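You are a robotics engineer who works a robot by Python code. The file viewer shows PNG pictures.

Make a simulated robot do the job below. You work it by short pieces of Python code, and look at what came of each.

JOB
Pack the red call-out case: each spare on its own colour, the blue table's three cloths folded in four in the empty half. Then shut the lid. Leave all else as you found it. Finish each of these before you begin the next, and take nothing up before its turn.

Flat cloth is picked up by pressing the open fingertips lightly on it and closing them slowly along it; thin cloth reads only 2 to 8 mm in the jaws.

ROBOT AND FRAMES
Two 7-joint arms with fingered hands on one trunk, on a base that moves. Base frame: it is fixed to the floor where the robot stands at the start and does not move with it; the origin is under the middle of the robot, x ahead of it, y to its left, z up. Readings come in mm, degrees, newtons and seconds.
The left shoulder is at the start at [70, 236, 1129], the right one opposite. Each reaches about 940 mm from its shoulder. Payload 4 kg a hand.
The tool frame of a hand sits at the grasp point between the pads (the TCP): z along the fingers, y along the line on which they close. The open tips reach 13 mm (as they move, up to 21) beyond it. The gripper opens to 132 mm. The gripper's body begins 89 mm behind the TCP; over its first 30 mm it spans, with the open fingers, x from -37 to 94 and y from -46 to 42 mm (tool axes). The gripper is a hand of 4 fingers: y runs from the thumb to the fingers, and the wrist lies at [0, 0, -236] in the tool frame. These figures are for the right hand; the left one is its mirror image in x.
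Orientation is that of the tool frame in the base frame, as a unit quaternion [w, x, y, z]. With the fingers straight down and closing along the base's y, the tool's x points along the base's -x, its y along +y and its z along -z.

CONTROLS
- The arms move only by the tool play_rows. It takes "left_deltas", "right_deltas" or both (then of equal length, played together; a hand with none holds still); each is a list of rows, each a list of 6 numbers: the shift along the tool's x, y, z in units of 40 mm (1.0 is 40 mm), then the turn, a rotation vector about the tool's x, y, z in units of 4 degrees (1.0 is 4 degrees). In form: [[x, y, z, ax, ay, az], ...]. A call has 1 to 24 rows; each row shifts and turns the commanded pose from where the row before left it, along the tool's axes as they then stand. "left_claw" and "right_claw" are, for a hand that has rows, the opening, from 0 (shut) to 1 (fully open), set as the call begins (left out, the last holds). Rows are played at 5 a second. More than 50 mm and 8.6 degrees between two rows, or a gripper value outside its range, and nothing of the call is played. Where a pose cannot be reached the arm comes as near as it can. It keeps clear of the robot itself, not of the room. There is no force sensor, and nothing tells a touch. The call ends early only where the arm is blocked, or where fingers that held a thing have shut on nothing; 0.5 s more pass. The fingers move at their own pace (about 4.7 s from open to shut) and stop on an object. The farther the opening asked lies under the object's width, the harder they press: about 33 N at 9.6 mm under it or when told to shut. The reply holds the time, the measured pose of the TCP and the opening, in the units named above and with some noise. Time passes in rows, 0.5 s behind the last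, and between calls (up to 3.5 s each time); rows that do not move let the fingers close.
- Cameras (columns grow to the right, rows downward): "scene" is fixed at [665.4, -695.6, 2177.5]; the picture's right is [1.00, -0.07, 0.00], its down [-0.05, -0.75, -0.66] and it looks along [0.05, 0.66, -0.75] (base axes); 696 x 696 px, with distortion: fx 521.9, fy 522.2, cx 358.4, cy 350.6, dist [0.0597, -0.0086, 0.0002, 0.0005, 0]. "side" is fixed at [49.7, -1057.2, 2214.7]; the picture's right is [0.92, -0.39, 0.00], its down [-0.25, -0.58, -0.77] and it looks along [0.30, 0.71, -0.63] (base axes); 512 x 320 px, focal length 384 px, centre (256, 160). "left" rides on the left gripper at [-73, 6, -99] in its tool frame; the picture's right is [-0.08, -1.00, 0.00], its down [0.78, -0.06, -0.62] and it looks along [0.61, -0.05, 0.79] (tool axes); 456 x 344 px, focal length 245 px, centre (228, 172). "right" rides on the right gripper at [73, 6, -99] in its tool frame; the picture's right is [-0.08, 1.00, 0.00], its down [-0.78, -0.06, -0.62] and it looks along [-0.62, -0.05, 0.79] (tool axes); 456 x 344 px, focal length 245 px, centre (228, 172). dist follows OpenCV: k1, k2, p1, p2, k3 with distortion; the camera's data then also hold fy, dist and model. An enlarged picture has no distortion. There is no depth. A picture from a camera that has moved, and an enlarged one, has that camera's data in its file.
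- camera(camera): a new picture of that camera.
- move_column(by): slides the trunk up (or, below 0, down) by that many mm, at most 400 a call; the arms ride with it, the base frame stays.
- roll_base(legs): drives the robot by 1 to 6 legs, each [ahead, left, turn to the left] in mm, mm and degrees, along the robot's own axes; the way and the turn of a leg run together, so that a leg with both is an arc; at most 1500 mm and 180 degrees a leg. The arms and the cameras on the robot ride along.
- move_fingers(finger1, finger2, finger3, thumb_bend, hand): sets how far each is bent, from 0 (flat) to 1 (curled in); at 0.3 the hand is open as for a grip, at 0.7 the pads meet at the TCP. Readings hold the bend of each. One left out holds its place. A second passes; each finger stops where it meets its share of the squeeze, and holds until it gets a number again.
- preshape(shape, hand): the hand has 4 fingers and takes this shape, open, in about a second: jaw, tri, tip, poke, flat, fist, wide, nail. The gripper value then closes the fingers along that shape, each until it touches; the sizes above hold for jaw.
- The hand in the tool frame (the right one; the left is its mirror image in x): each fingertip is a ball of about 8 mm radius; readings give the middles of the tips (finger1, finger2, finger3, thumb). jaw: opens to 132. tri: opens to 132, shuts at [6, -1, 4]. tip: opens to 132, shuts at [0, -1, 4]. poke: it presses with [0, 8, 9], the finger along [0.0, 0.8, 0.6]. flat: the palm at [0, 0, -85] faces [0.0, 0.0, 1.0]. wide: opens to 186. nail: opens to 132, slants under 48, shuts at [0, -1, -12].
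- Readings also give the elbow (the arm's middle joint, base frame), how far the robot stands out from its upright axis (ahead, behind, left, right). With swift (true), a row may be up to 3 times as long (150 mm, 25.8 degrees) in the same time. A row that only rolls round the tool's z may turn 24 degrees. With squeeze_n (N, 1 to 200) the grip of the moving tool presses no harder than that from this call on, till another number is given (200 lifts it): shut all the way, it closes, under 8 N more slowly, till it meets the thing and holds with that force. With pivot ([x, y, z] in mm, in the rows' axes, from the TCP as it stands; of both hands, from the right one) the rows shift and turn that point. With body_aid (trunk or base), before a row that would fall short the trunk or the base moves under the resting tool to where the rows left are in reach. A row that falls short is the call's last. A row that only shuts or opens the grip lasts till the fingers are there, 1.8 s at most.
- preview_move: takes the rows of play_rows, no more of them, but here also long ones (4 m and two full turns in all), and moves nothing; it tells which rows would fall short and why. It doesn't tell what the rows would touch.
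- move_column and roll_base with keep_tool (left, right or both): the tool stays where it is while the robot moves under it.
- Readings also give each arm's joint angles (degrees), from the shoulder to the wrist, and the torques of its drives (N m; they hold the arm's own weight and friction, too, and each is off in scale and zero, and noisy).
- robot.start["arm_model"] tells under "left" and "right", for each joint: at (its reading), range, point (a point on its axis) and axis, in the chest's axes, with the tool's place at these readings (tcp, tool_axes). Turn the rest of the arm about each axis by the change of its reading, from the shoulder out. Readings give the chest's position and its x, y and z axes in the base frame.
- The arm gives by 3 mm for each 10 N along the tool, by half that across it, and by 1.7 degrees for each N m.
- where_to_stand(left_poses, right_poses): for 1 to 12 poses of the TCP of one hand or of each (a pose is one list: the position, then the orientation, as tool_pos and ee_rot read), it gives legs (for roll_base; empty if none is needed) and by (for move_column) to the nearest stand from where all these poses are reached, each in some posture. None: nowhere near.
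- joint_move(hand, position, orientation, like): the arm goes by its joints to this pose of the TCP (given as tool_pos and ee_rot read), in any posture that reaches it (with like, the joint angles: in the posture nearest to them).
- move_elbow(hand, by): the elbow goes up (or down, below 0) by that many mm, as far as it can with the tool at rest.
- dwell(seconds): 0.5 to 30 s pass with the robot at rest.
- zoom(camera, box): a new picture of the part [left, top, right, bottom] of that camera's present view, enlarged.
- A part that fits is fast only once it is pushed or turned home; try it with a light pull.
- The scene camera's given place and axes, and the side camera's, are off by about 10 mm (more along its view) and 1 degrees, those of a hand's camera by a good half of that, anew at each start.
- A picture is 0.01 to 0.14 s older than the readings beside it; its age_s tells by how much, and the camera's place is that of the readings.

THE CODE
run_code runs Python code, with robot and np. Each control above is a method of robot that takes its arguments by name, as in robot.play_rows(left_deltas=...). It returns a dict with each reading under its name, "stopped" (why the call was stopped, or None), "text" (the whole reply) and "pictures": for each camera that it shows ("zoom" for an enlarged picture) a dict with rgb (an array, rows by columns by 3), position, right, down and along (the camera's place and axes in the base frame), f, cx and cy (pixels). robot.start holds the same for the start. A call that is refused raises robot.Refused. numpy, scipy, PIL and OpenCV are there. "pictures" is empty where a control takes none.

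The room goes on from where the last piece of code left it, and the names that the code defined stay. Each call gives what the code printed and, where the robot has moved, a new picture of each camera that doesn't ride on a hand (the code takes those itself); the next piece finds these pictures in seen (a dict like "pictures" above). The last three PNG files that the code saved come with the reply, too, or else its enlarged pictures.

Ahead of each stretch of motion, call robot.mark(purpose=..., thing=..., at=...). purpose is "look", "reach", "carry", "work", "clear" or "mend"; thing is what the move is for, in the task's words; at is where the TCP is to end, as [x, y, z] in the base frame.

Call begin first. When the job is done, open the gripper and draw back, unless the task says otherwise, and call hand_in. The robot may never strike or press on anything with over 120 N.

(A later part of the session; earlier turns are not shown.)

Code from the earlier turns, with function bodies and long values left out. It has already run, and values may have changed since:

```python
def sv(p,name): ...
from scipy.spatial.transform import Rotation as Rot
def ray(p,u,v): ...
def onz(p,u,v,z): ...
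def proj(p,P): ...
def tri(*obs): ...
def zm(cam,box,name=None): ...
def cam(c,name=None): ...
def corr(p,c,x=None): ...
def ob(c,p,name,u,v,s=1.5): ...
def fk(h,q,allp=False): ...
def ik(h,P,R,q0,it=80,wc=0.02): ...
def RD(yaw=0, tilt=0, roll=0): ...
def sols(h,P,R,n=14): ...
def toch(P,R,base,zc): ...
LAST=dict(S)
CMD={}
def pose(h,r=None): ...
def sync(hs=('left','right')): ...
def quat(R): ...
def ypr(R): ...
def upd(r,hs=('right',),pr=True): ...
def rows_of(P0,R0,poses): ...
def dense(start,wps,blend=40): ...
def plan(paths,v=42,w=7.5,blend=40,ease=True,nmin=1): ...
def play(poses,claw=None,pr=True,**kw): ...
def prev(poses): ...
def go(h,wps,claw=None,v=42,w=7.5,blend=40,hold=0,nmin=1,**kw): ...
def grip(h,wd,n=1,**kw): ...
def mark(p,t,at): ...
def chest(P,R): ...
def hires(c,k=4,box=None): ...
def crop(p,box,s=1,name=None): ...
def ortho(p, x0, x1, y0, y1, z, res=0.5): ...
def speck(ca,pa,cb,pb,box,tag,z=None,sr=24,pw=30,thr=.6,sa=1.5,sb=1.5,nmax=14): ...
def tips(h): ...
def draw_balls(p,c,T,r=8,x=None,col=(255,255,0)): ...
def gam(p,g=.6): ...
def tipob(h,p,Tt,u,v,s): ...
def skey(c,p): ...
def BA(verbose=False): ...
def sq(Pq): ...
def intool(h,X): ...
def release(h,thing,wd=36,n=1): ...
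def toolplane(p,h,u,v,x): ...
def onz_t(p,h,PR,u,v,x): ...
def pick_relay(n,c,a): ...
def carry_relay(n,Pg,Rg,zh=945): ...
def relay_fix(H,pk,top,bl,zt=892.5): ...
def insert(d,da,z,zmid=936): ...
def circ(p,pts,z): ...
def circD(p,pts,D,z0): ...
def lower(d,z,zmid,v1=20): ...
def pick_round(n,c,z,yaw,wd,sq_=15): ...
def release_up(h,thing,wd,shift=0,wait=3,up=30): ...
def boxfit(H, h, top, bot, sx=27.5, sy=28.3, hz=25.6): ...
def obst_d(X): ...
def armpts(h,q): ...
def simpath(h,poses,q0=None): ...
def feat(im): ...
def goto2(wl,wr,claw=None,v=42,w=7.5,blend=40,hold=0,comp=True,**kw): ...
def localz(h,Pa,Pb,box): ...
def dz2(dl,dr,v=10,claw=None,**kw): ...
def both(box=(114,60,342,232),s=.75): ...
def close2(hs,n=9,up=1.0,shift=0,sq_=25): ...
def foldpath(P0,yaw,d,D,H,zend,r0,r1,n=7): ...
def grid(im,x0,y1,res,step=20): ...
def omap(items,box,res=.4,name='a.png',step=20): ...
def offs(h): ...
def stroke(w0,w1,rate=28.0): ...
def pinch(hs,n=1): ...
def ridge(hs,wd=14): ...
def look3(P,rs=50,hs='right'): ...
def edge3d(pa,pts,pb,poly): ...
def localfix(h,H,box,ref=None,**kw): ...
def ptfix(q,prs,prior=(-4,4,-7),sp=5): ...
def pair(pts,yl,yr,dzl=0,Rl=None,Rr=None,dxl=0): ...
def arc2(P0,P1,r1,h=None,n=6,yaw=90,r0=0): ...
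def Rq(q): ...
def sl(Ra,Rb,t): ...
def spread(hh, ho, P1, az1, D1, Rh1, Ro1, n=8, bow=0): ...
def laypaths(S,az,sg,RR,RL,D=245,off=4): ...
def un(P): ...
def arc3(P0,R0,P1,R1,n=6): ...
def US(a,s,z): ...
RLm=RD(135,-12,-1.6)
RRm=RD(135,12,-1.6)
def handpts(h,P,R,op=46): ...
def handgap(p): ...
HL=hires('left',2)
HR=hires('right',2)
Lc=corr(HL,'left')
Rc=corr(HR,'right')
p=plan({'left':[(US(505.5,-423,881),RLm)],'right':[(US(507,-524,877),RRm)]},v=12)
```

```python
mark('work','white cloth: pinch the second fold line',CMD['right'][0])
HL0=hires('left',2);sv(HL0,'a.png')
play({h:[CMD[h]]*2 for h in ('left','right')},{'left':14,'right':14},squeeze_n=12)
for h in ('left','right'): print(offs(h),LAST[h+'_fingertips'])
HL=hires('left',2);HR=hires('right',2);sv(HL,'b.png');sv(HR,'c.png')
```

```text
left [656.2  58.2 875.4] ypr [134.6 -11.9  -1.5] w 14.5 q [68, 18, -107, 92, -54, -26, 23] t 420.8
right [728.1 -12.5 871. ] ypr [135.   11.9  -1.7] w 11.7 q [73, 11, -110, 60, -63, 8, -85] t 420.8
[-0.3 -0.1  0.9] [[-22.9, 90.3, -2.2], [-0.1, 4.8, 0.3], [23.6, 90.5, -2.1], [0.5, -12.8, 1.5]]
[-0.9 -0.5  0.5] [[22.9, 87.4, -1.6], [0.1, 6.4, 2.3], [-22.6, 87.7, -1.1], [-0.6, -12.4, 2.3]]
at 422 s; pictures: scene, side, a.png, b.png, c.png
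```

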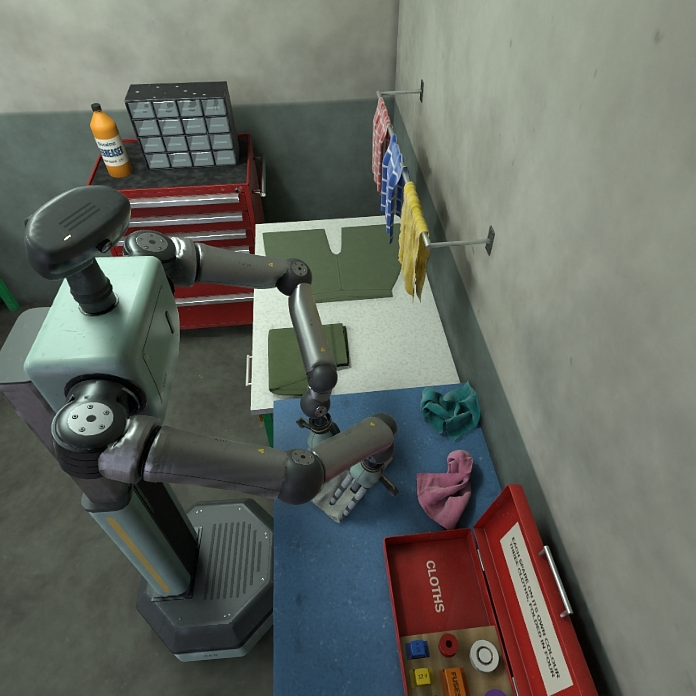

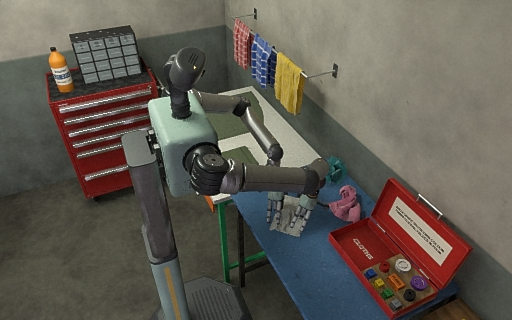

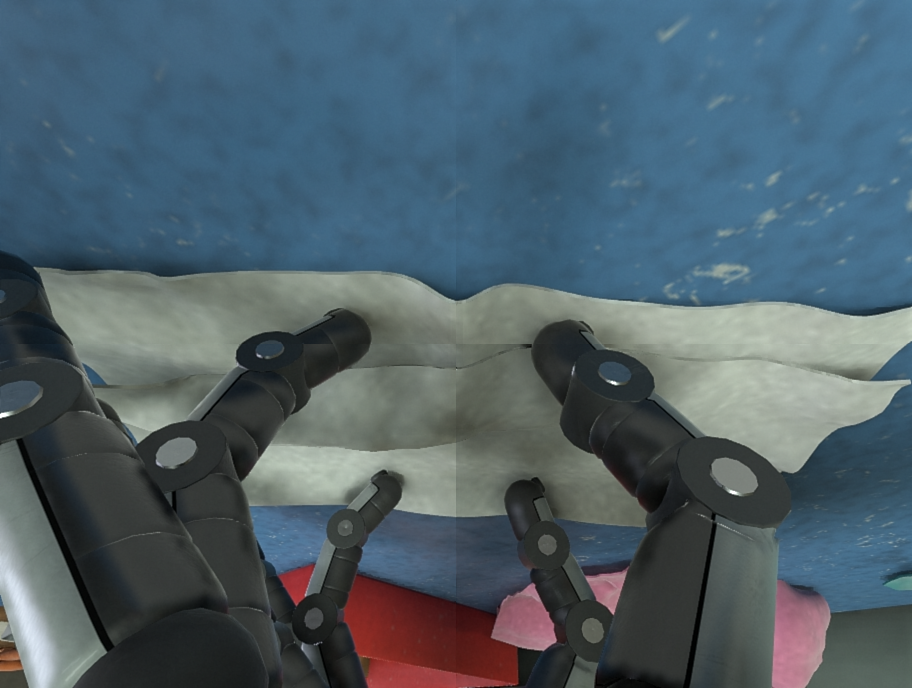

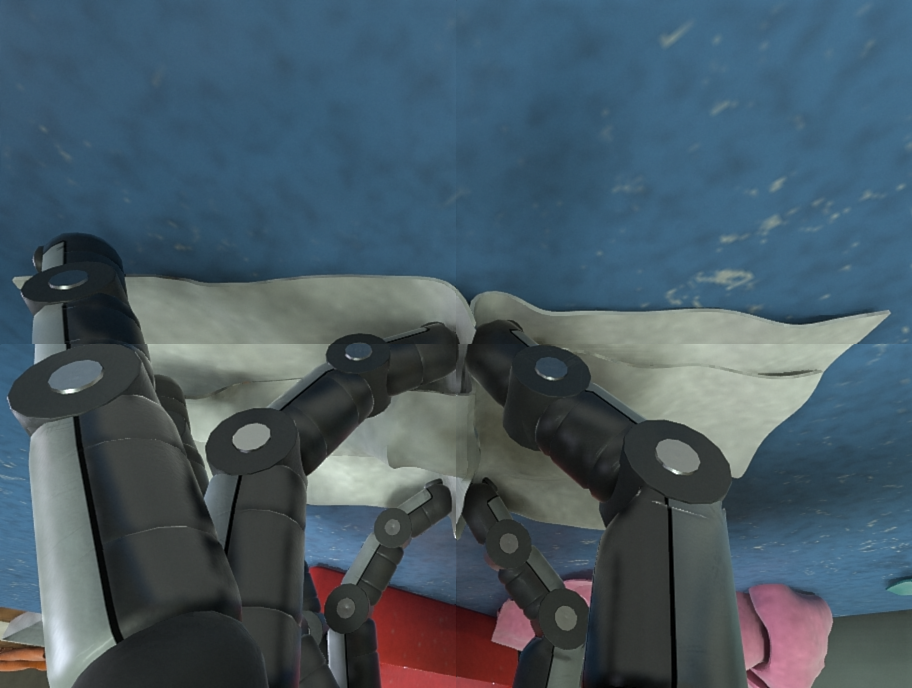

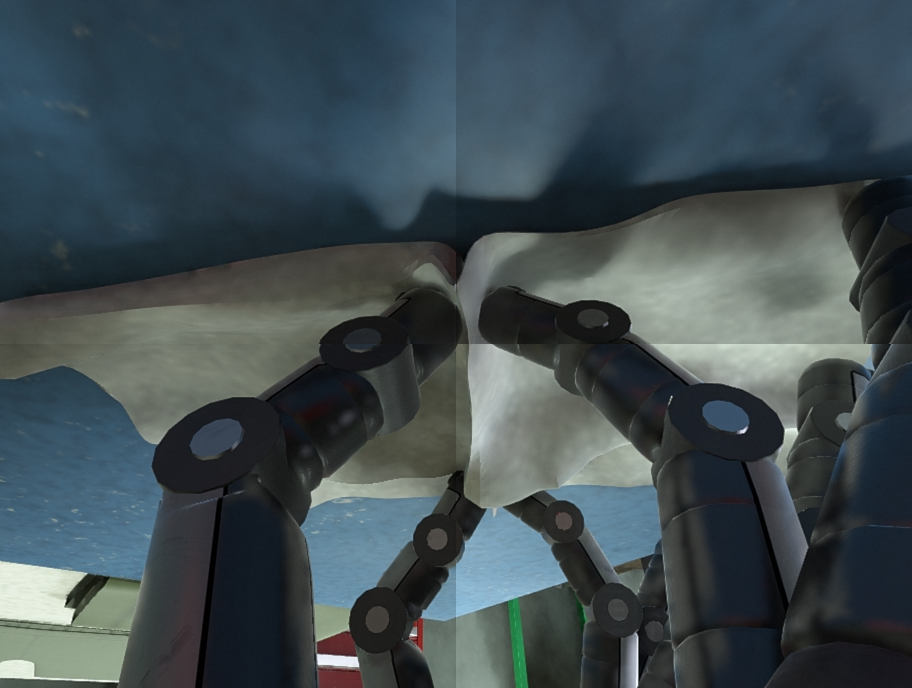

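```python
play({h:[CMD[h]]*2 for h in ('left','right')},{'left':0,'right':0},squeeze_n=12)
mark('work','white cloth: lift by the fold line to fold it in four',CMD['right'][0]+[0,0,170])
play({h:[(CMD[h][0]+[0,0,d],CMD[h][1]) for d in (3,8,15,24,35,48,62,76,86)] for h in ('left','right')})
for h in ('left','right'): print(offs(h),LAST[h+'_fingertips'])
HL=hires('left',2);HR=hires('right',2);sv(HL,'b.png');sv(HR,'c.png');B=zm('side',[250,175,346,235]);B=crop(B,[0,0,9999,9999],2,'a.png')
```

```text
left [656.5  58.3 875.9] ypr [134.6 -12.1  -1.5] w 7.7 q [68, 19, -107, 92, -54, -26, 23] t 422.7
right [728.2 -12.4 871.2] ypr [135.   11.9  -1.7] w 6.8 q [73, 11, -110, 60, -63, 8, -85] t 422.7
left [656.   58.5 961. ] ypr [134.7 -12.1  -1.6] w 3.5 q [76, 21, -102, 103, -65, -22, 33] t 425.1
right [728.6 -12.4 957.3] ypr [135.   11.9  -1.7] w 6.6 q [81, 16, -105, 72, -70, 8, -79] t 425.1
[-0.5  0.2  0.5] [[-23.2, 81.5, 2.9], [-0.1, 7.3, 5.1], [23.6, 79.9, 2.7], [0.2, -10.3, 3.5]]
[-0.4 -0.4  0.8] [[22.9, 77.6, 3.8], [-0.1, 8.0, 4.0], [-23.2, 78.2, 2.5], [0.2, -9.6, 2.3]]
at 425 s; pictures: scene, side, b.png, c.png, a.png
```

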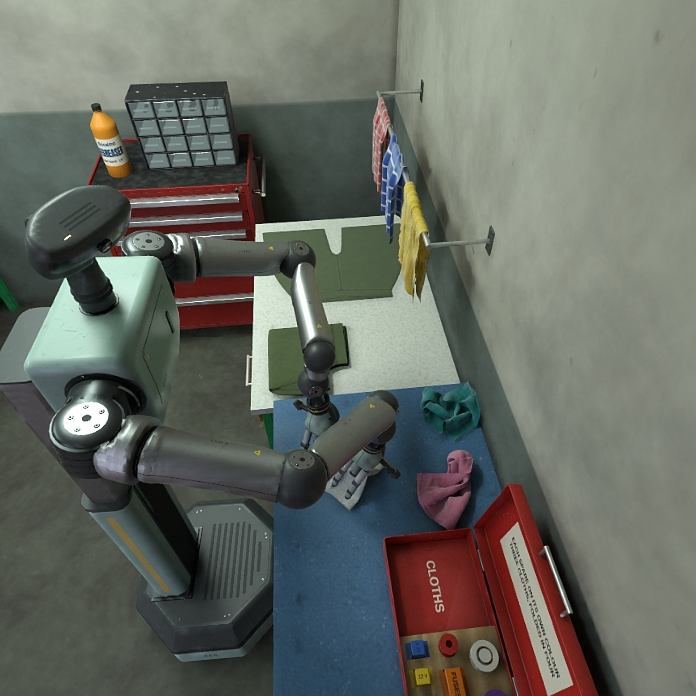

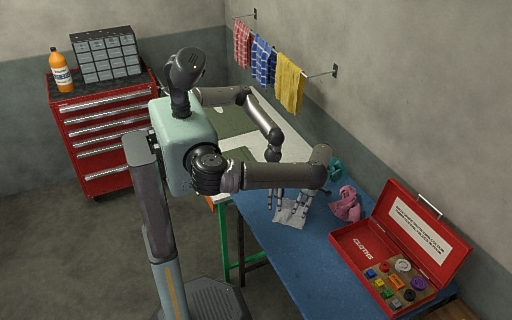

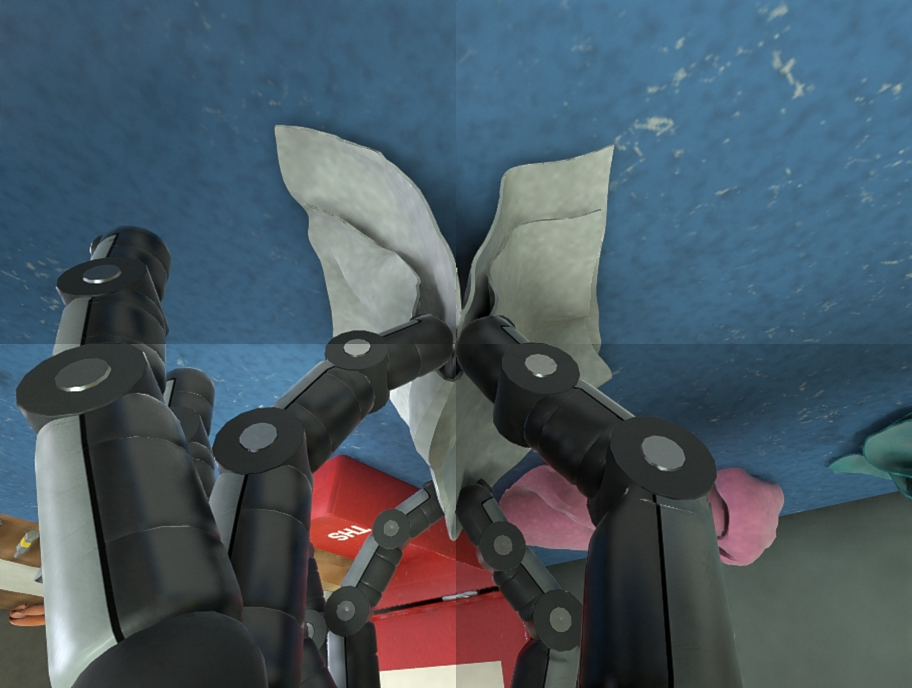

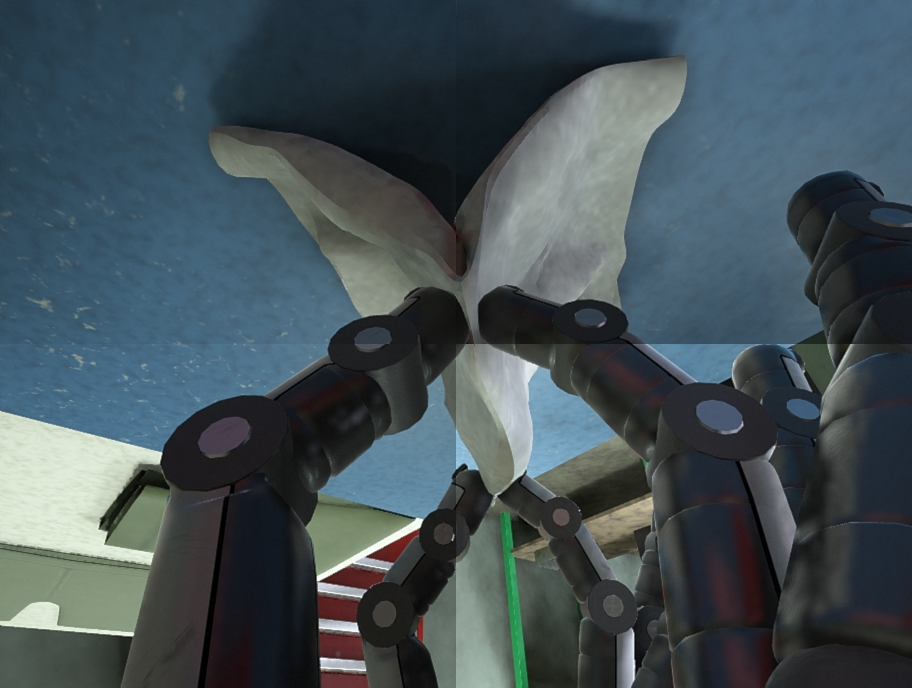

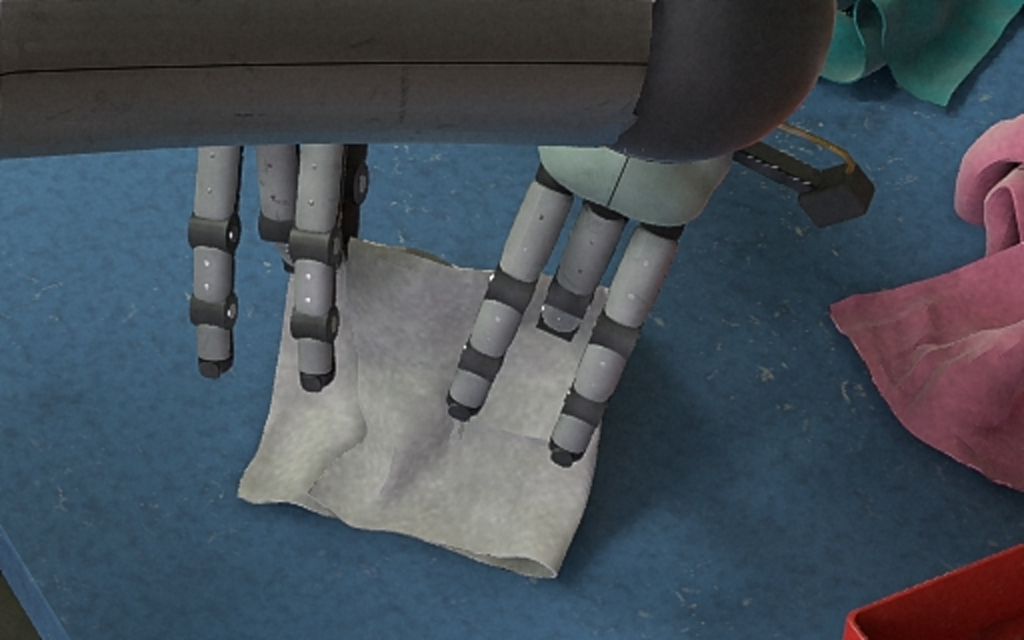

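```python
def pairpose(C,yaw,D=100,tilt=12,roll=-1.6,dz=4):
    d=np.array([np.cos(np.radians(yaw)),np.sin(np.radians(yaw)),0]);C=np.array(C,float)
    return (C+d*D/2+[0,0,dz],RD(yaw,-tilt,roll)),(C-d*D/2,RD(yaw,tilt,roll))
def pairplan(lst,v=18,w=6,blend=20):
    ps=[pairpose(*a) if not isinstance(a,dict) else pairpose(**a) for a in lst]
    return plan({'left':[q[0] for q in ps],'right':[q[1] for q in ps]},v=v,w=w,blend=blend)
C0=(CMD['left'][0]+CMD['right'][0])/2;C0[2]=CMD['right'][0][2]
mark('carry','white cloth: into the empty half of the case',(935,-333,890))
p=pairplan([(C0+[0,0,60],135,101.5),(C0+[0,0,100],122,101),(C0+[0,-3,120],106,100.5),(C0+[0,-6,128],92,100)],v=16);print(prev(p)[:25],handgap(p))
play(p)
x,y,hd=LAST['robot x, y, heading'];dv=Rot.from_euler('z',-hd-0.4,degrees=True).apply([290-x,-180-y,0])
r=robot.roll_base(legs=[[float(dv[0]),float(dv[1]),0.8]]);upd(r,('left','right'));sync();print(LAST['robot x, y, heading'])
for h in ('left','right'): print(LAST[h+'_fingertips'])
HL=hires('left',2);HR=hires('right',2);sv(HL,'b.png');sv(HR,'c.png');A=zm('scene',[365,500,515,650],'a.png')
```

```text
every row is in reach
lef [27, 27, 27, 27, 27, 27, 26, 26, 26, 26, 26, 26, 26]
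left [ 690.6   67.  1088.7] ypr [ 91.7 -12.1  -1.4] w 3.5 q [94, 23, -100, 102, -69, 5, -8] t 428.2
right [ 694.1  -33.5 1085.3] ypr [92.2 11.8 -1.5] w 6.6 q [94, 33, -101, 104, -70, 7, -21] t 428.2
left [ 788.  -168.7 1088.2] ypr [ 92.4 -12.   -1.4] w 3.5 q [94, 23, -100, 102, -69, 5, -8] t 430.7
right [ 792.7 -268.9 1084.5] ypr [92.8 11.9 -1.7] w 6.6 q [94, 33, -101, 104, -70, 7, -21] t 430.7
[291.6, -177.6, -0.1]
[[-23.2, 81.5, 2.9], [-0.1, 7.3, 5.1], [23.6, 79.9, 2.7], [-0.6, -10.1, 2.9]]
[[22.9, 77.6, 3.8], [-0.1, 8.0, 4.0], [-23.2, 78.2, 2.5], [0.2, -9.6, 2.3]]
at 432 s; pictures: scene, side, b.png, c.png, a.png
```

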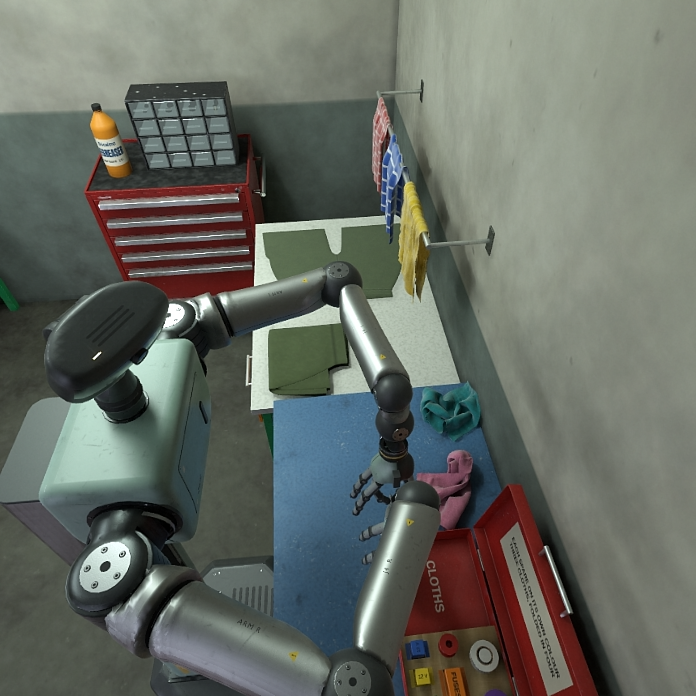

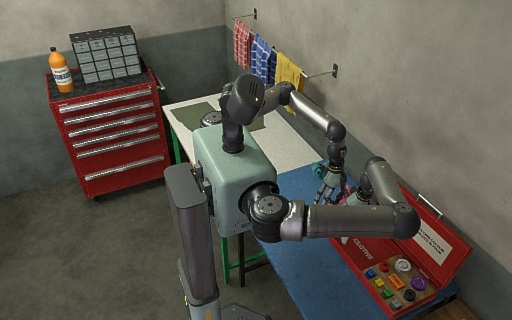

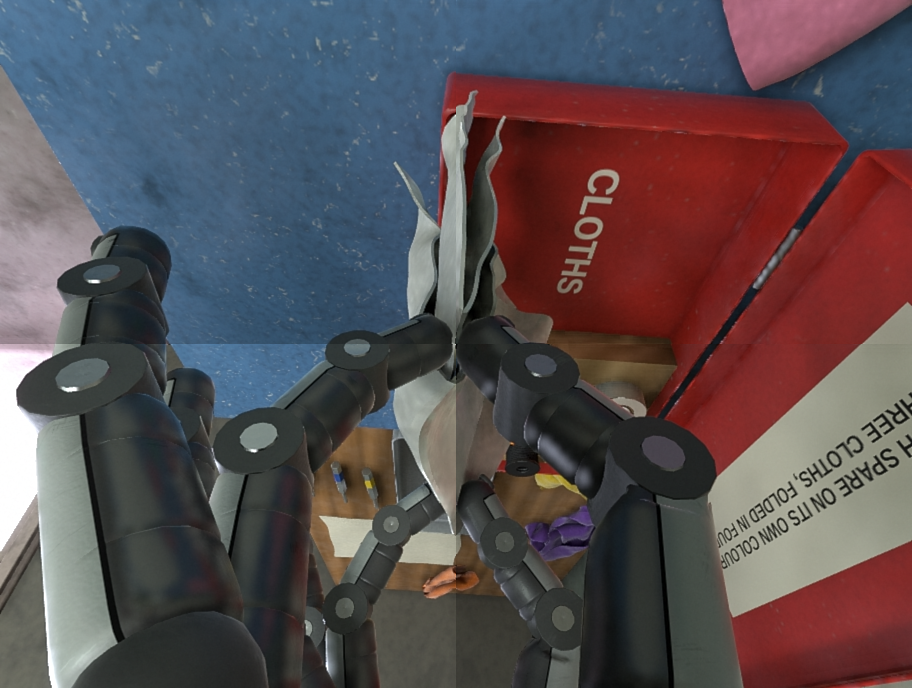

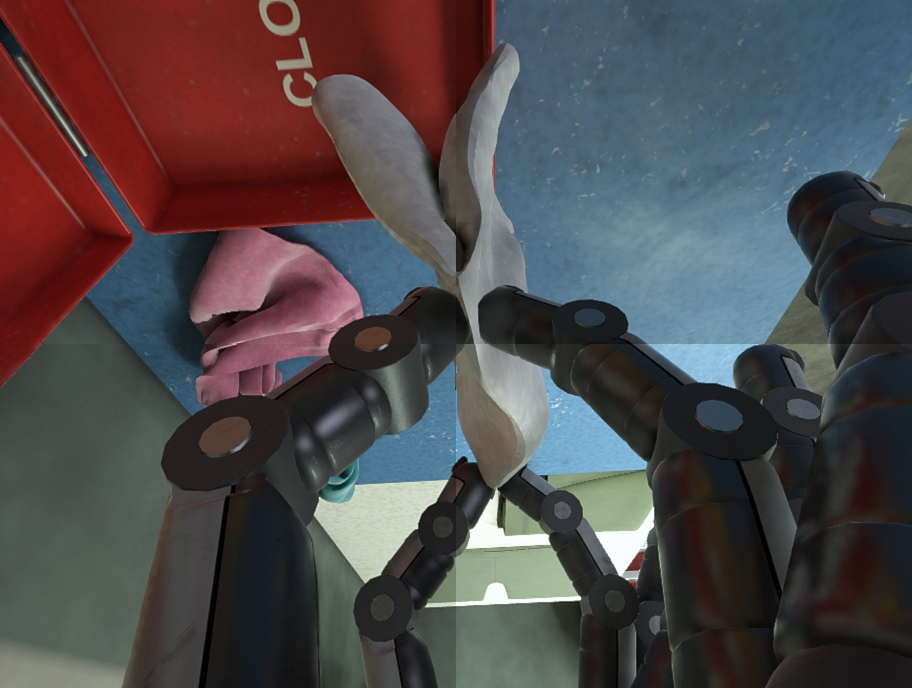

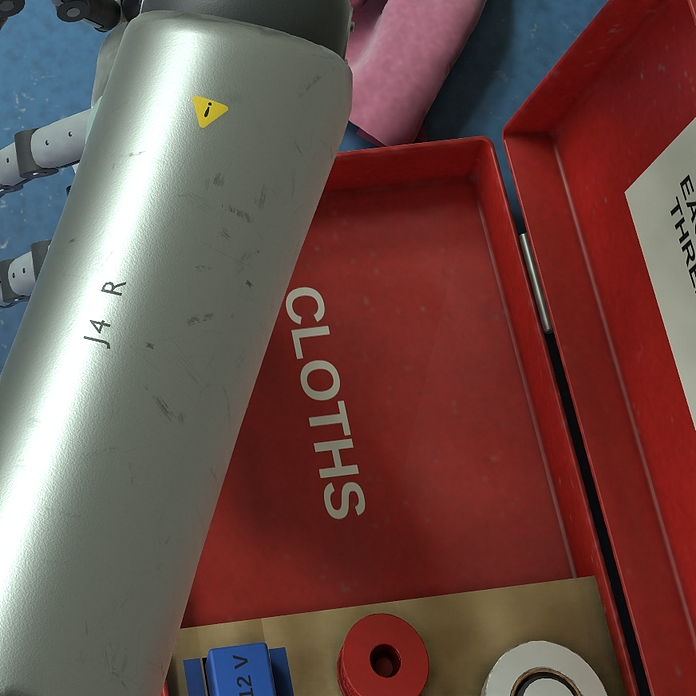

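```python
Ac=corr(A,'scene');Lc=corr(HL,'left');Rc=corr(HR,'right')
print('left: NE rim',onz(Lc,845,143,916),'N rim',onz(Lc,520,115,916),'front rim',onz(Lc,441,200,916),'tray top back',onz(Lc,675,364,897),onz(Lc,560,357,897),'tray foot',onz(Lc,670,338,864))
print('right: NE rim',onz(Rc,150,233,911),'N rim',onz(Rc,360,221,911),'front rim',onz(Rc,494,20,911),onz(Rc,495,190,911),'back rim',onz(Rc,10,15,911))
print('scene: NE rim',onz(Ac,490,138,911),'back rim',onz(Ac,590,570,911),'tray',onz(Ac,181,628,892),onz(Ac,590,577,892))
print(tri((Lc,845,143),(Rc,150,233)))
```

```text
left: NE rim [ 988.1 -171.7  916. ] N rim [ 815.  -177.4  916. ] front rim [ 777.8 -233.5  916. ] tray top back [ 997.3 -387.1  897. ] [ 894.8 -392.9  897. ] tray foot [1001.6 -389.1  864. ]
right: NE rim [ 984.7 -171.9  911. ] N rim [ 852.8 -174.6  911. ] front rim [ 773.1 -280.4  911. ] [ 769.6 -192.6  911. ] back rim [ 986.6 -289.9  911. ]
scene: NE rim [ 987.2 -172.8  911. ] back rim [ 987.9 -385.1  911. ] tray [ 793.1 -390.   892. ] [ 991.9 -383.4  892. ]
(array([ 986.5, -172.2,  913.3]), [2.9, 2.9])
at 432 s; pictures: none, as the robot has not moved
```

```python
p=pairplan([((718,-284,1085),92,100)],v=18);play(p)
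r=robot.move_column(by=-80);upd(r,('left','right'));sync()
path=[((770,-283,1003),92,100),((830,-281,992),92,100),((870,-280,968),92,100),((900,-279,935),92,100),((915,-279,905),92,100)]
p=pairplan(path+[((922,-279,888),92,100)],v=14);print(len(p['left']),prev(p)[:200])
for h in p: o=simpath(h,p[h]);print(h,np.round(o[-1][0]),min(x[2] for x in o))
```

```text
left [ 716.1 -233.  1089.2] ypr [ 91.9 -12.   -1.3] w 3.5 q [93, 15, -98, 109, -70, 0, 6] t 433.6
right [ 719.6 -333.1 1085.4] ypr [92.3 11.9 -1.6] w 6.6 q [94, 48, -101, 123, -71, 3, -18] t 433.6
left [ 715.  -233.  1009.8] ypr [ 91.9 -12.   -1.3] w 3.5 q [94, 15, -98, 110, -70, 0, 7] t 435.2
right [ 718.9 -333.2 1005.9] ypr [92.3 11.9 -1.6] w 6.6 q [95, 48, -102, 123, -71, 3, -18] t 435.2
20 every row is in reach
left fingertips at the last pose, as now bent (base frame): [[839.0, -209.0, 885.0], [914.0, -230.0, 886.0], [842.0, -254.0, 895.0], [931.0, -229.0, 887.0]]
right fingertips at t
left [  82.   -5. -111.   42.  -62.   18.  -36.] 16.679622083459364
right [  83.   21. -108.   59.  -63.   15.  -51.] 14.449492131726288
at 435 s; pictures: scene, side
```

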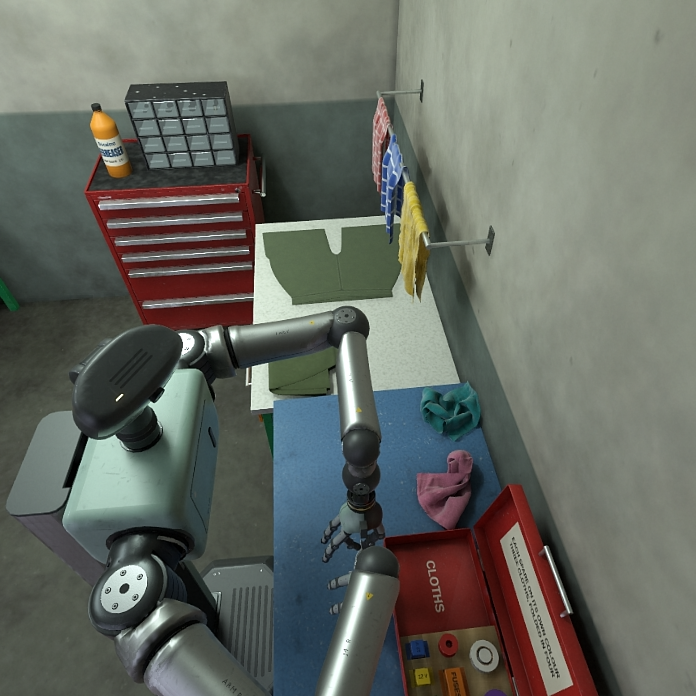

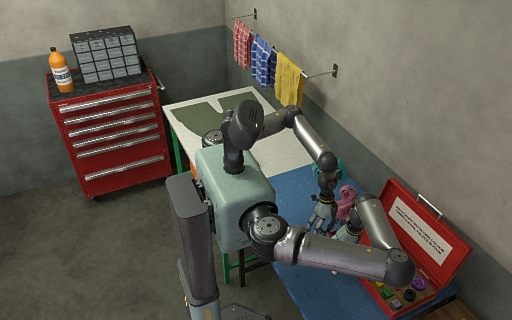

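```python
play(pairplan(path[:4],v=13))
for h in ('left','right'): print(LAST[h+'_fingertips'])
HL=hires('left',2);HR=hires('right',2);sv(HL,'b.png');sv(HR,'c.png');B=zm('side',[310,200,406,260]);B=crop(B,[0,0,9999,9999],2,'a.png')
```

```text
left [ 899.3 -228.8  937.5] ypr [ 92.  -12.   -1.7] w 3.5 q [88, 2, -108, 60, -63, 14, -27] t 440.3
right [ 902.8 -328.8  935.3] ypr [92.  12.  -1.5] w 6.4 q [89, 27, -107, 73, -65, 13, -44] t 440.3
[[-23.2, 81.5, 2.9], [-0.1, 7.3, 5.1], [23.6, 79.9, 2.7], [-0.6, -10.1, 2.9]]
[[22.9, 77.6, 3.8], [-0.1, 8.0, 4.0], [-23.2, 78.2, 2.5], [0.2, -9.6, 2.3]]
at 440 s; pictures: scene, side, b.png, c.png, a.png
```

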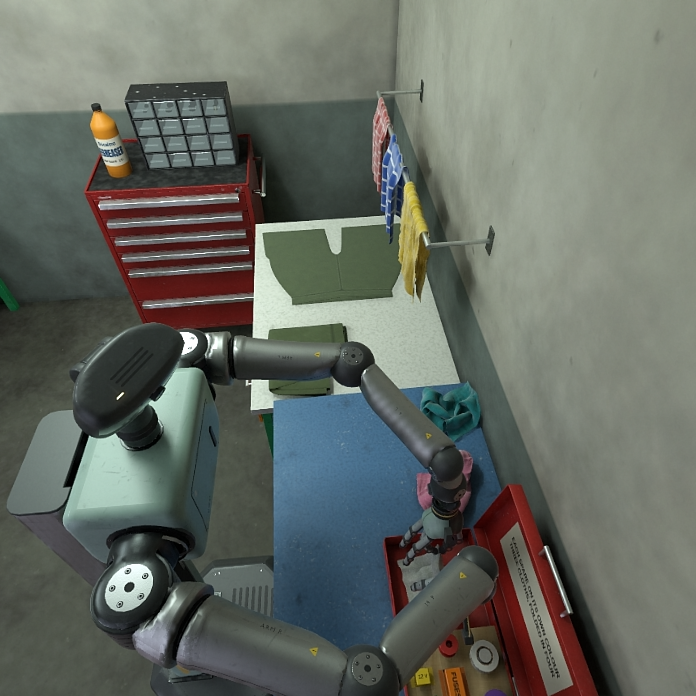

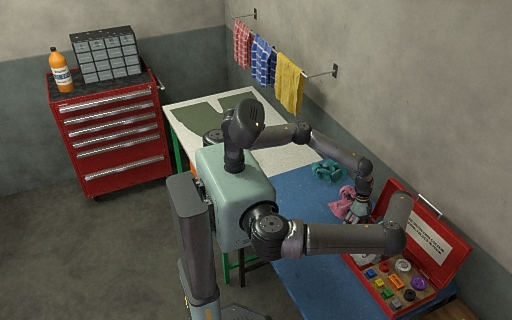

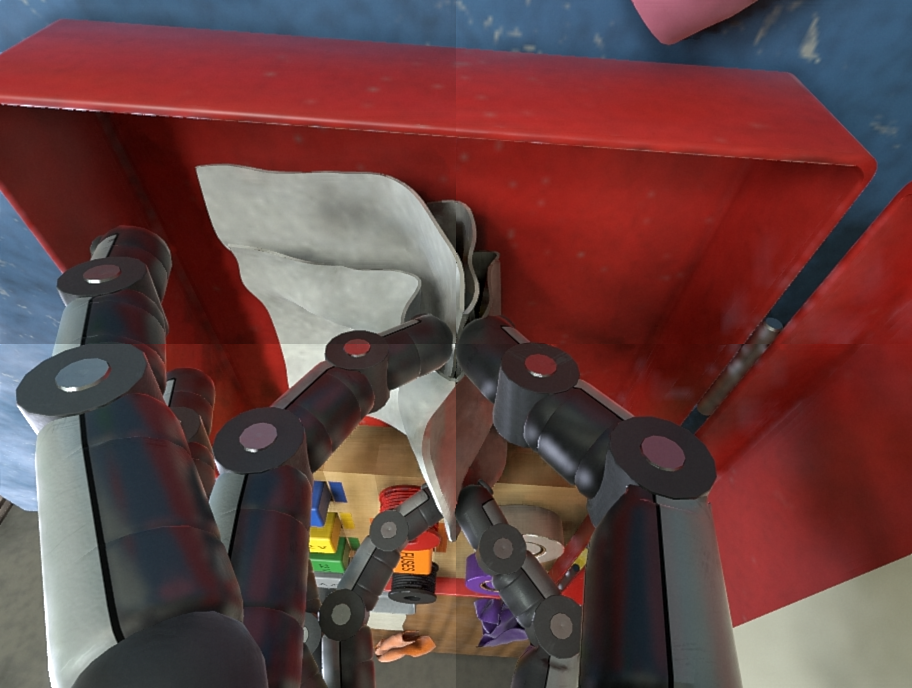

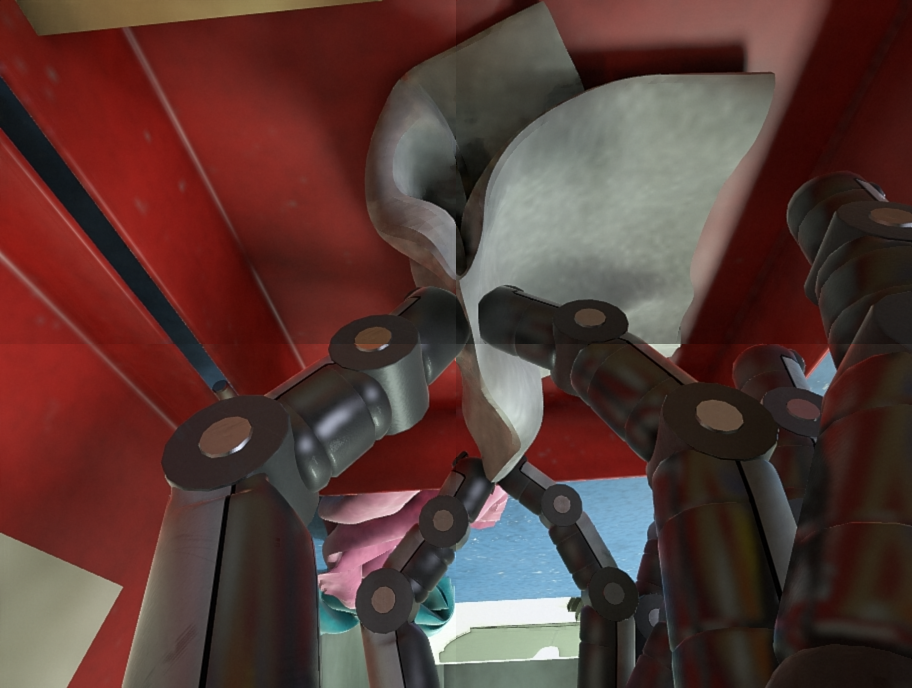

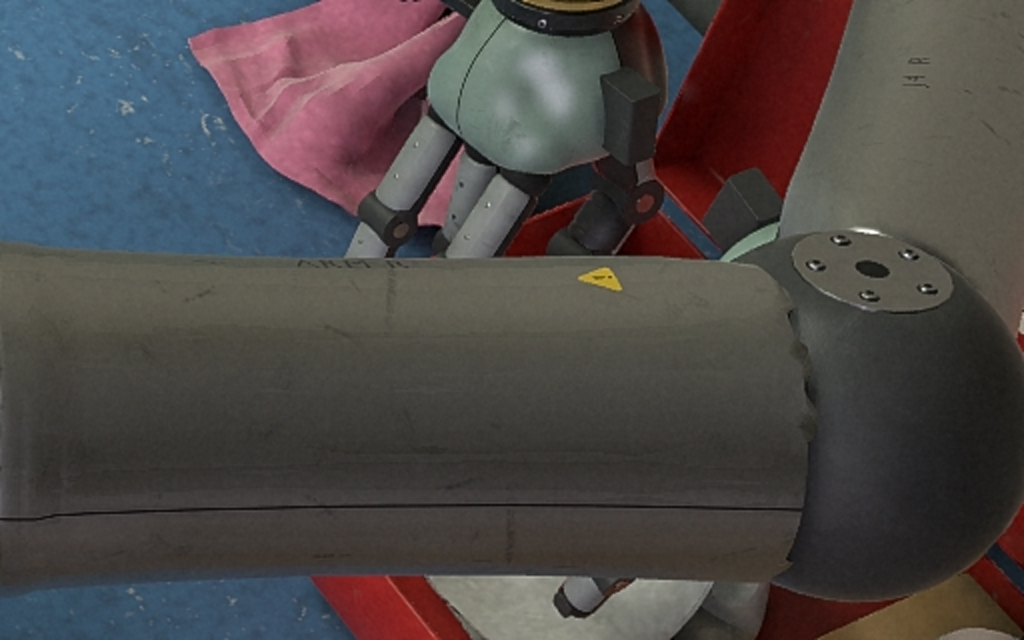

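```python
Lc=corr(HL,'left');Rc=corr(HR,'right')
print('upper',onz(Rc,774,74,866),onz(Rc,680,345,864),'left',onz(Lc,196,166,869),onz(Lc,228,246,870))
print('lower',onz(Rc,545,2,861),onz(Rc,583,90,861),onz(Rc,410,70,861))
print('floor corners',onz(Rc,130,30,859),onz(Rc,300,368,859),onz(Lc,100,120,863),onz(Lc,745,165,863))
```

```text
upper [ 809.3 -355.1  866. ] [ 796.8 -226.4  864. ] left [ 804.5 -223.2  869. ] [ 807.  -257.4  870. ]
lower [ 877.8 -375.3  861. ] [ 863.8 -351.5  861. ] [ 916.3 -360.1  861. ]
floor corners [ 993.1 -374.   859. ] [ 990.9 -216.8  859. ] [ 773.  -213.3  863. ] [ 993.7 -203.8  863. ]
at 440 s; pictures: none, as the robot has not moved
```

```python
mark('mend','white cloth: lay it in again with both halves even',(922,-330,888))
def PP(x,z,roll=-1.6,y=-280): return dict(C=(x,y,z),yaw=92,D=100,roll=roll)
out=[PP(885,985),PP(850,1045),PP(790,1062),PP(735,1050),PP(718,1008)]
inn=[PP(765,1000,-8),PP(805,968,-20),PP(835,932,-26),PP(865,905,-22),PP(895,894,-12),PP(922,889,-3)]
p=pairplan(out+inn,v=14);print(len(p['left']),prev(p)[:200],min(handgap(p)))
def rimgap(p):
    g=[]
    for h in p:
        for P,R in p[h]:
            for q in ((23,80,3),(-23,80,3),(0,40,-15)):
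                X=P+R@np.array(q,float);g.append(np.hypot(max(0,abs(X[0]-777)-3),max(0,X[2]-(915 if h=='left' else 911)))-9)
    return round(min(g),1)
print(rimgap(p))
for h in p: o=simpath(h,p[h]);print(h,np.round(o[-1][0]),min(x[2] for x in o))
```

```text
38 every row is in reach
left fingertips at the last pose, as now bent (base frame): [[839.0, -209.0, 888.0], [914.0, -230.0, 887.0], [842.0, -254.0, 898.0], [931.0, -230.0, 888.0]]
right fingertips at t 21
8.9
left [  85.   -7. -119.   42.  -57.   26.  -31.] 6.622168534179792
right [  85.   20. -112.   58.  -61.   19.  -51.] 12.172193822614489
at 440 s; pictures: scene, side
```

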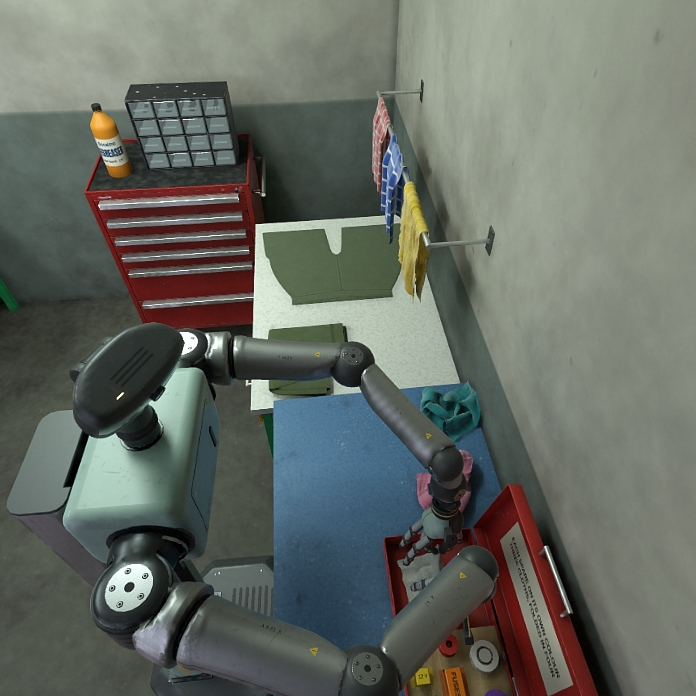

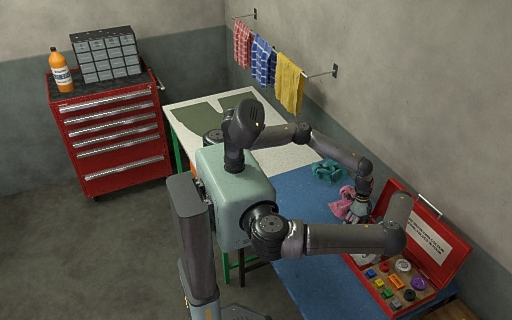

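```python
inn=[PP(765,1000,-8),PP(805,970,-20),PP(835,936,-27),PP(865,912,-25),PP(895,900,-15),PP(918,893,-5)]
p=pairplan(out+inn,v=14);print(prev(p)[:25],rimgap(p))
play(p)
for h in ('left','right'): print(LAST[h+'_fingertips'])
HL=hires('left',2);HR=hires('right',2);sv(HL,'b.png');sv(HR,'c.png');B=zm('scene',[375,520,495,640],'a.png')
```

```text
every row is in reach
lef 16.3
left [ 916.  -229.3  896. ] ypr [ 92.1 -11.9  -5.1] w 3.5 q [90, -7, -130, 48, -47, 34, -20] t 450.5
right [ 920.3 -329.5  893.2] ypr [91.8 12.1 -4.9] w 4.8 q [88, 19, -119, 60, -58, 25, -46] t 450.5
[[-23.2, 81.5, 2.9], [-0.1, 7.3, 5.1], [23.6, 79.9, 2.7], [-0.6, -10.1, 2.9]]
[[22.9, 77.6, 3.8], [-0.1, 8.0, 4.0], [-23.2, 78.2, 2.5], [-0.1, -10.0, 3.7]]
at 451 s; pictures: scene, side, b.png, c.png, a.png
```

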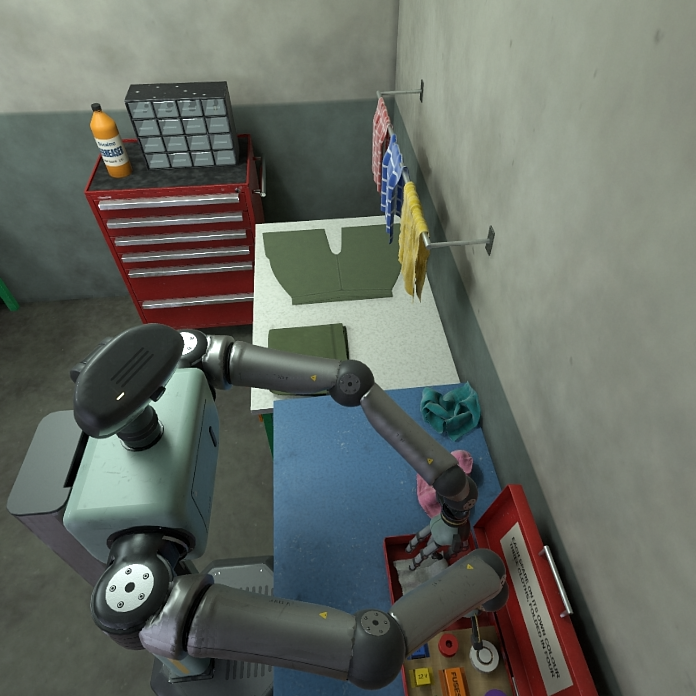

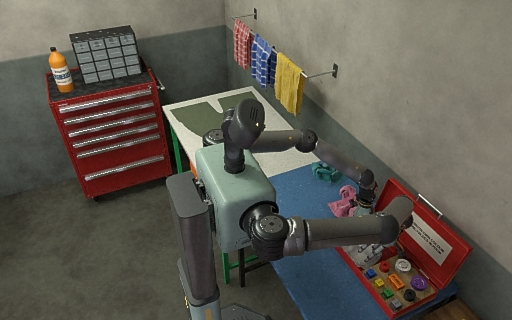

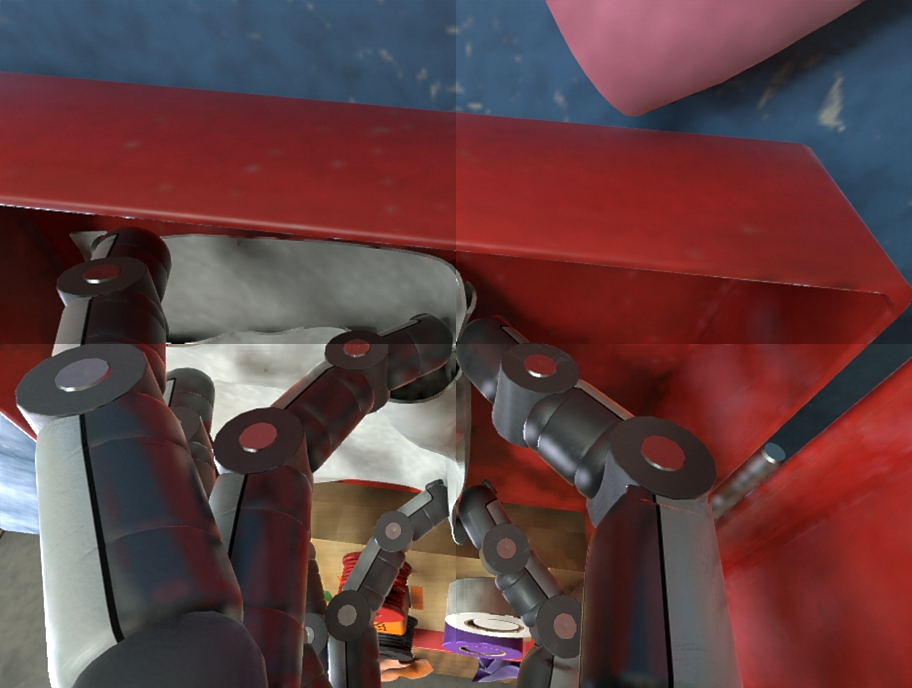

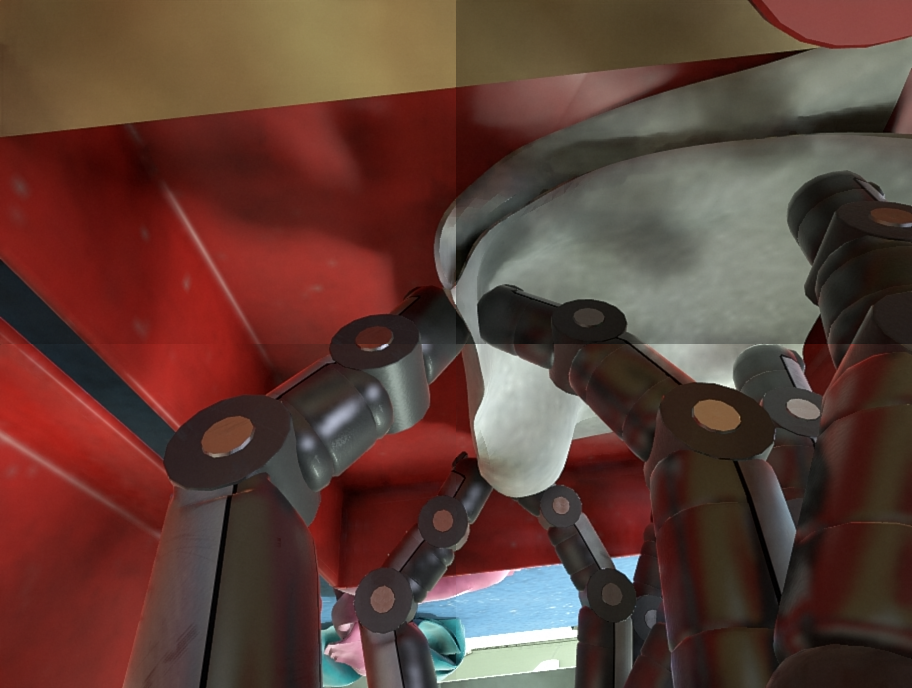

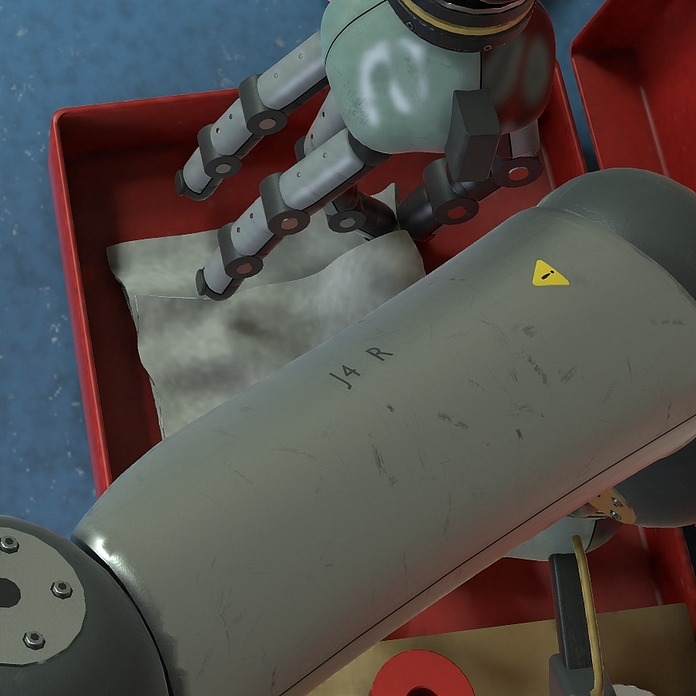

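```python
mark('clear','white cloth',(900,-330,1010))
seq=[(920,893,-3),(921,894,0),(921,896,3),(922,898,6),(923,900,8),(925,902,10),(927,905,12),(930,910,13),(932,920,13),(932,936,12),(928,960,9),(918,990,4),(905,1015,0)]
ps=[pairpose((x,-280,z),92,100+max(0,z-930)*.5,12,r) for x,z,r in seq]
p={'left':[q[0] for q in ps],'right':[q[1] for q in ps]};print(prev(p)[:25])
play(p,{'left':46,'right':46})
HL=hires('left',2);HR=hires('right',2);sv(HL,'b.png');sv(HR,'c.png');B=zm('scene',[375,520,495,640],'a.png')
```

```text
every row is in reach
lef
left [ 902.5 -207.6 1017.2] ypr [ 92.2 -12.2  -0.4] w 45.1 q [103, 6, -118, 73, -56, 24, -16] t 453.7
right [ 907.7 -351.2 1015.7] ypr [91.7 12.1  0.3] w 44.9 q [100, 32, -111, 81, -66, 18, -41] t 453.7
  off by left [-0.   1.2 -1.8]
at 454 s; pictures: scene, side, b.png, c.png, a.png
```

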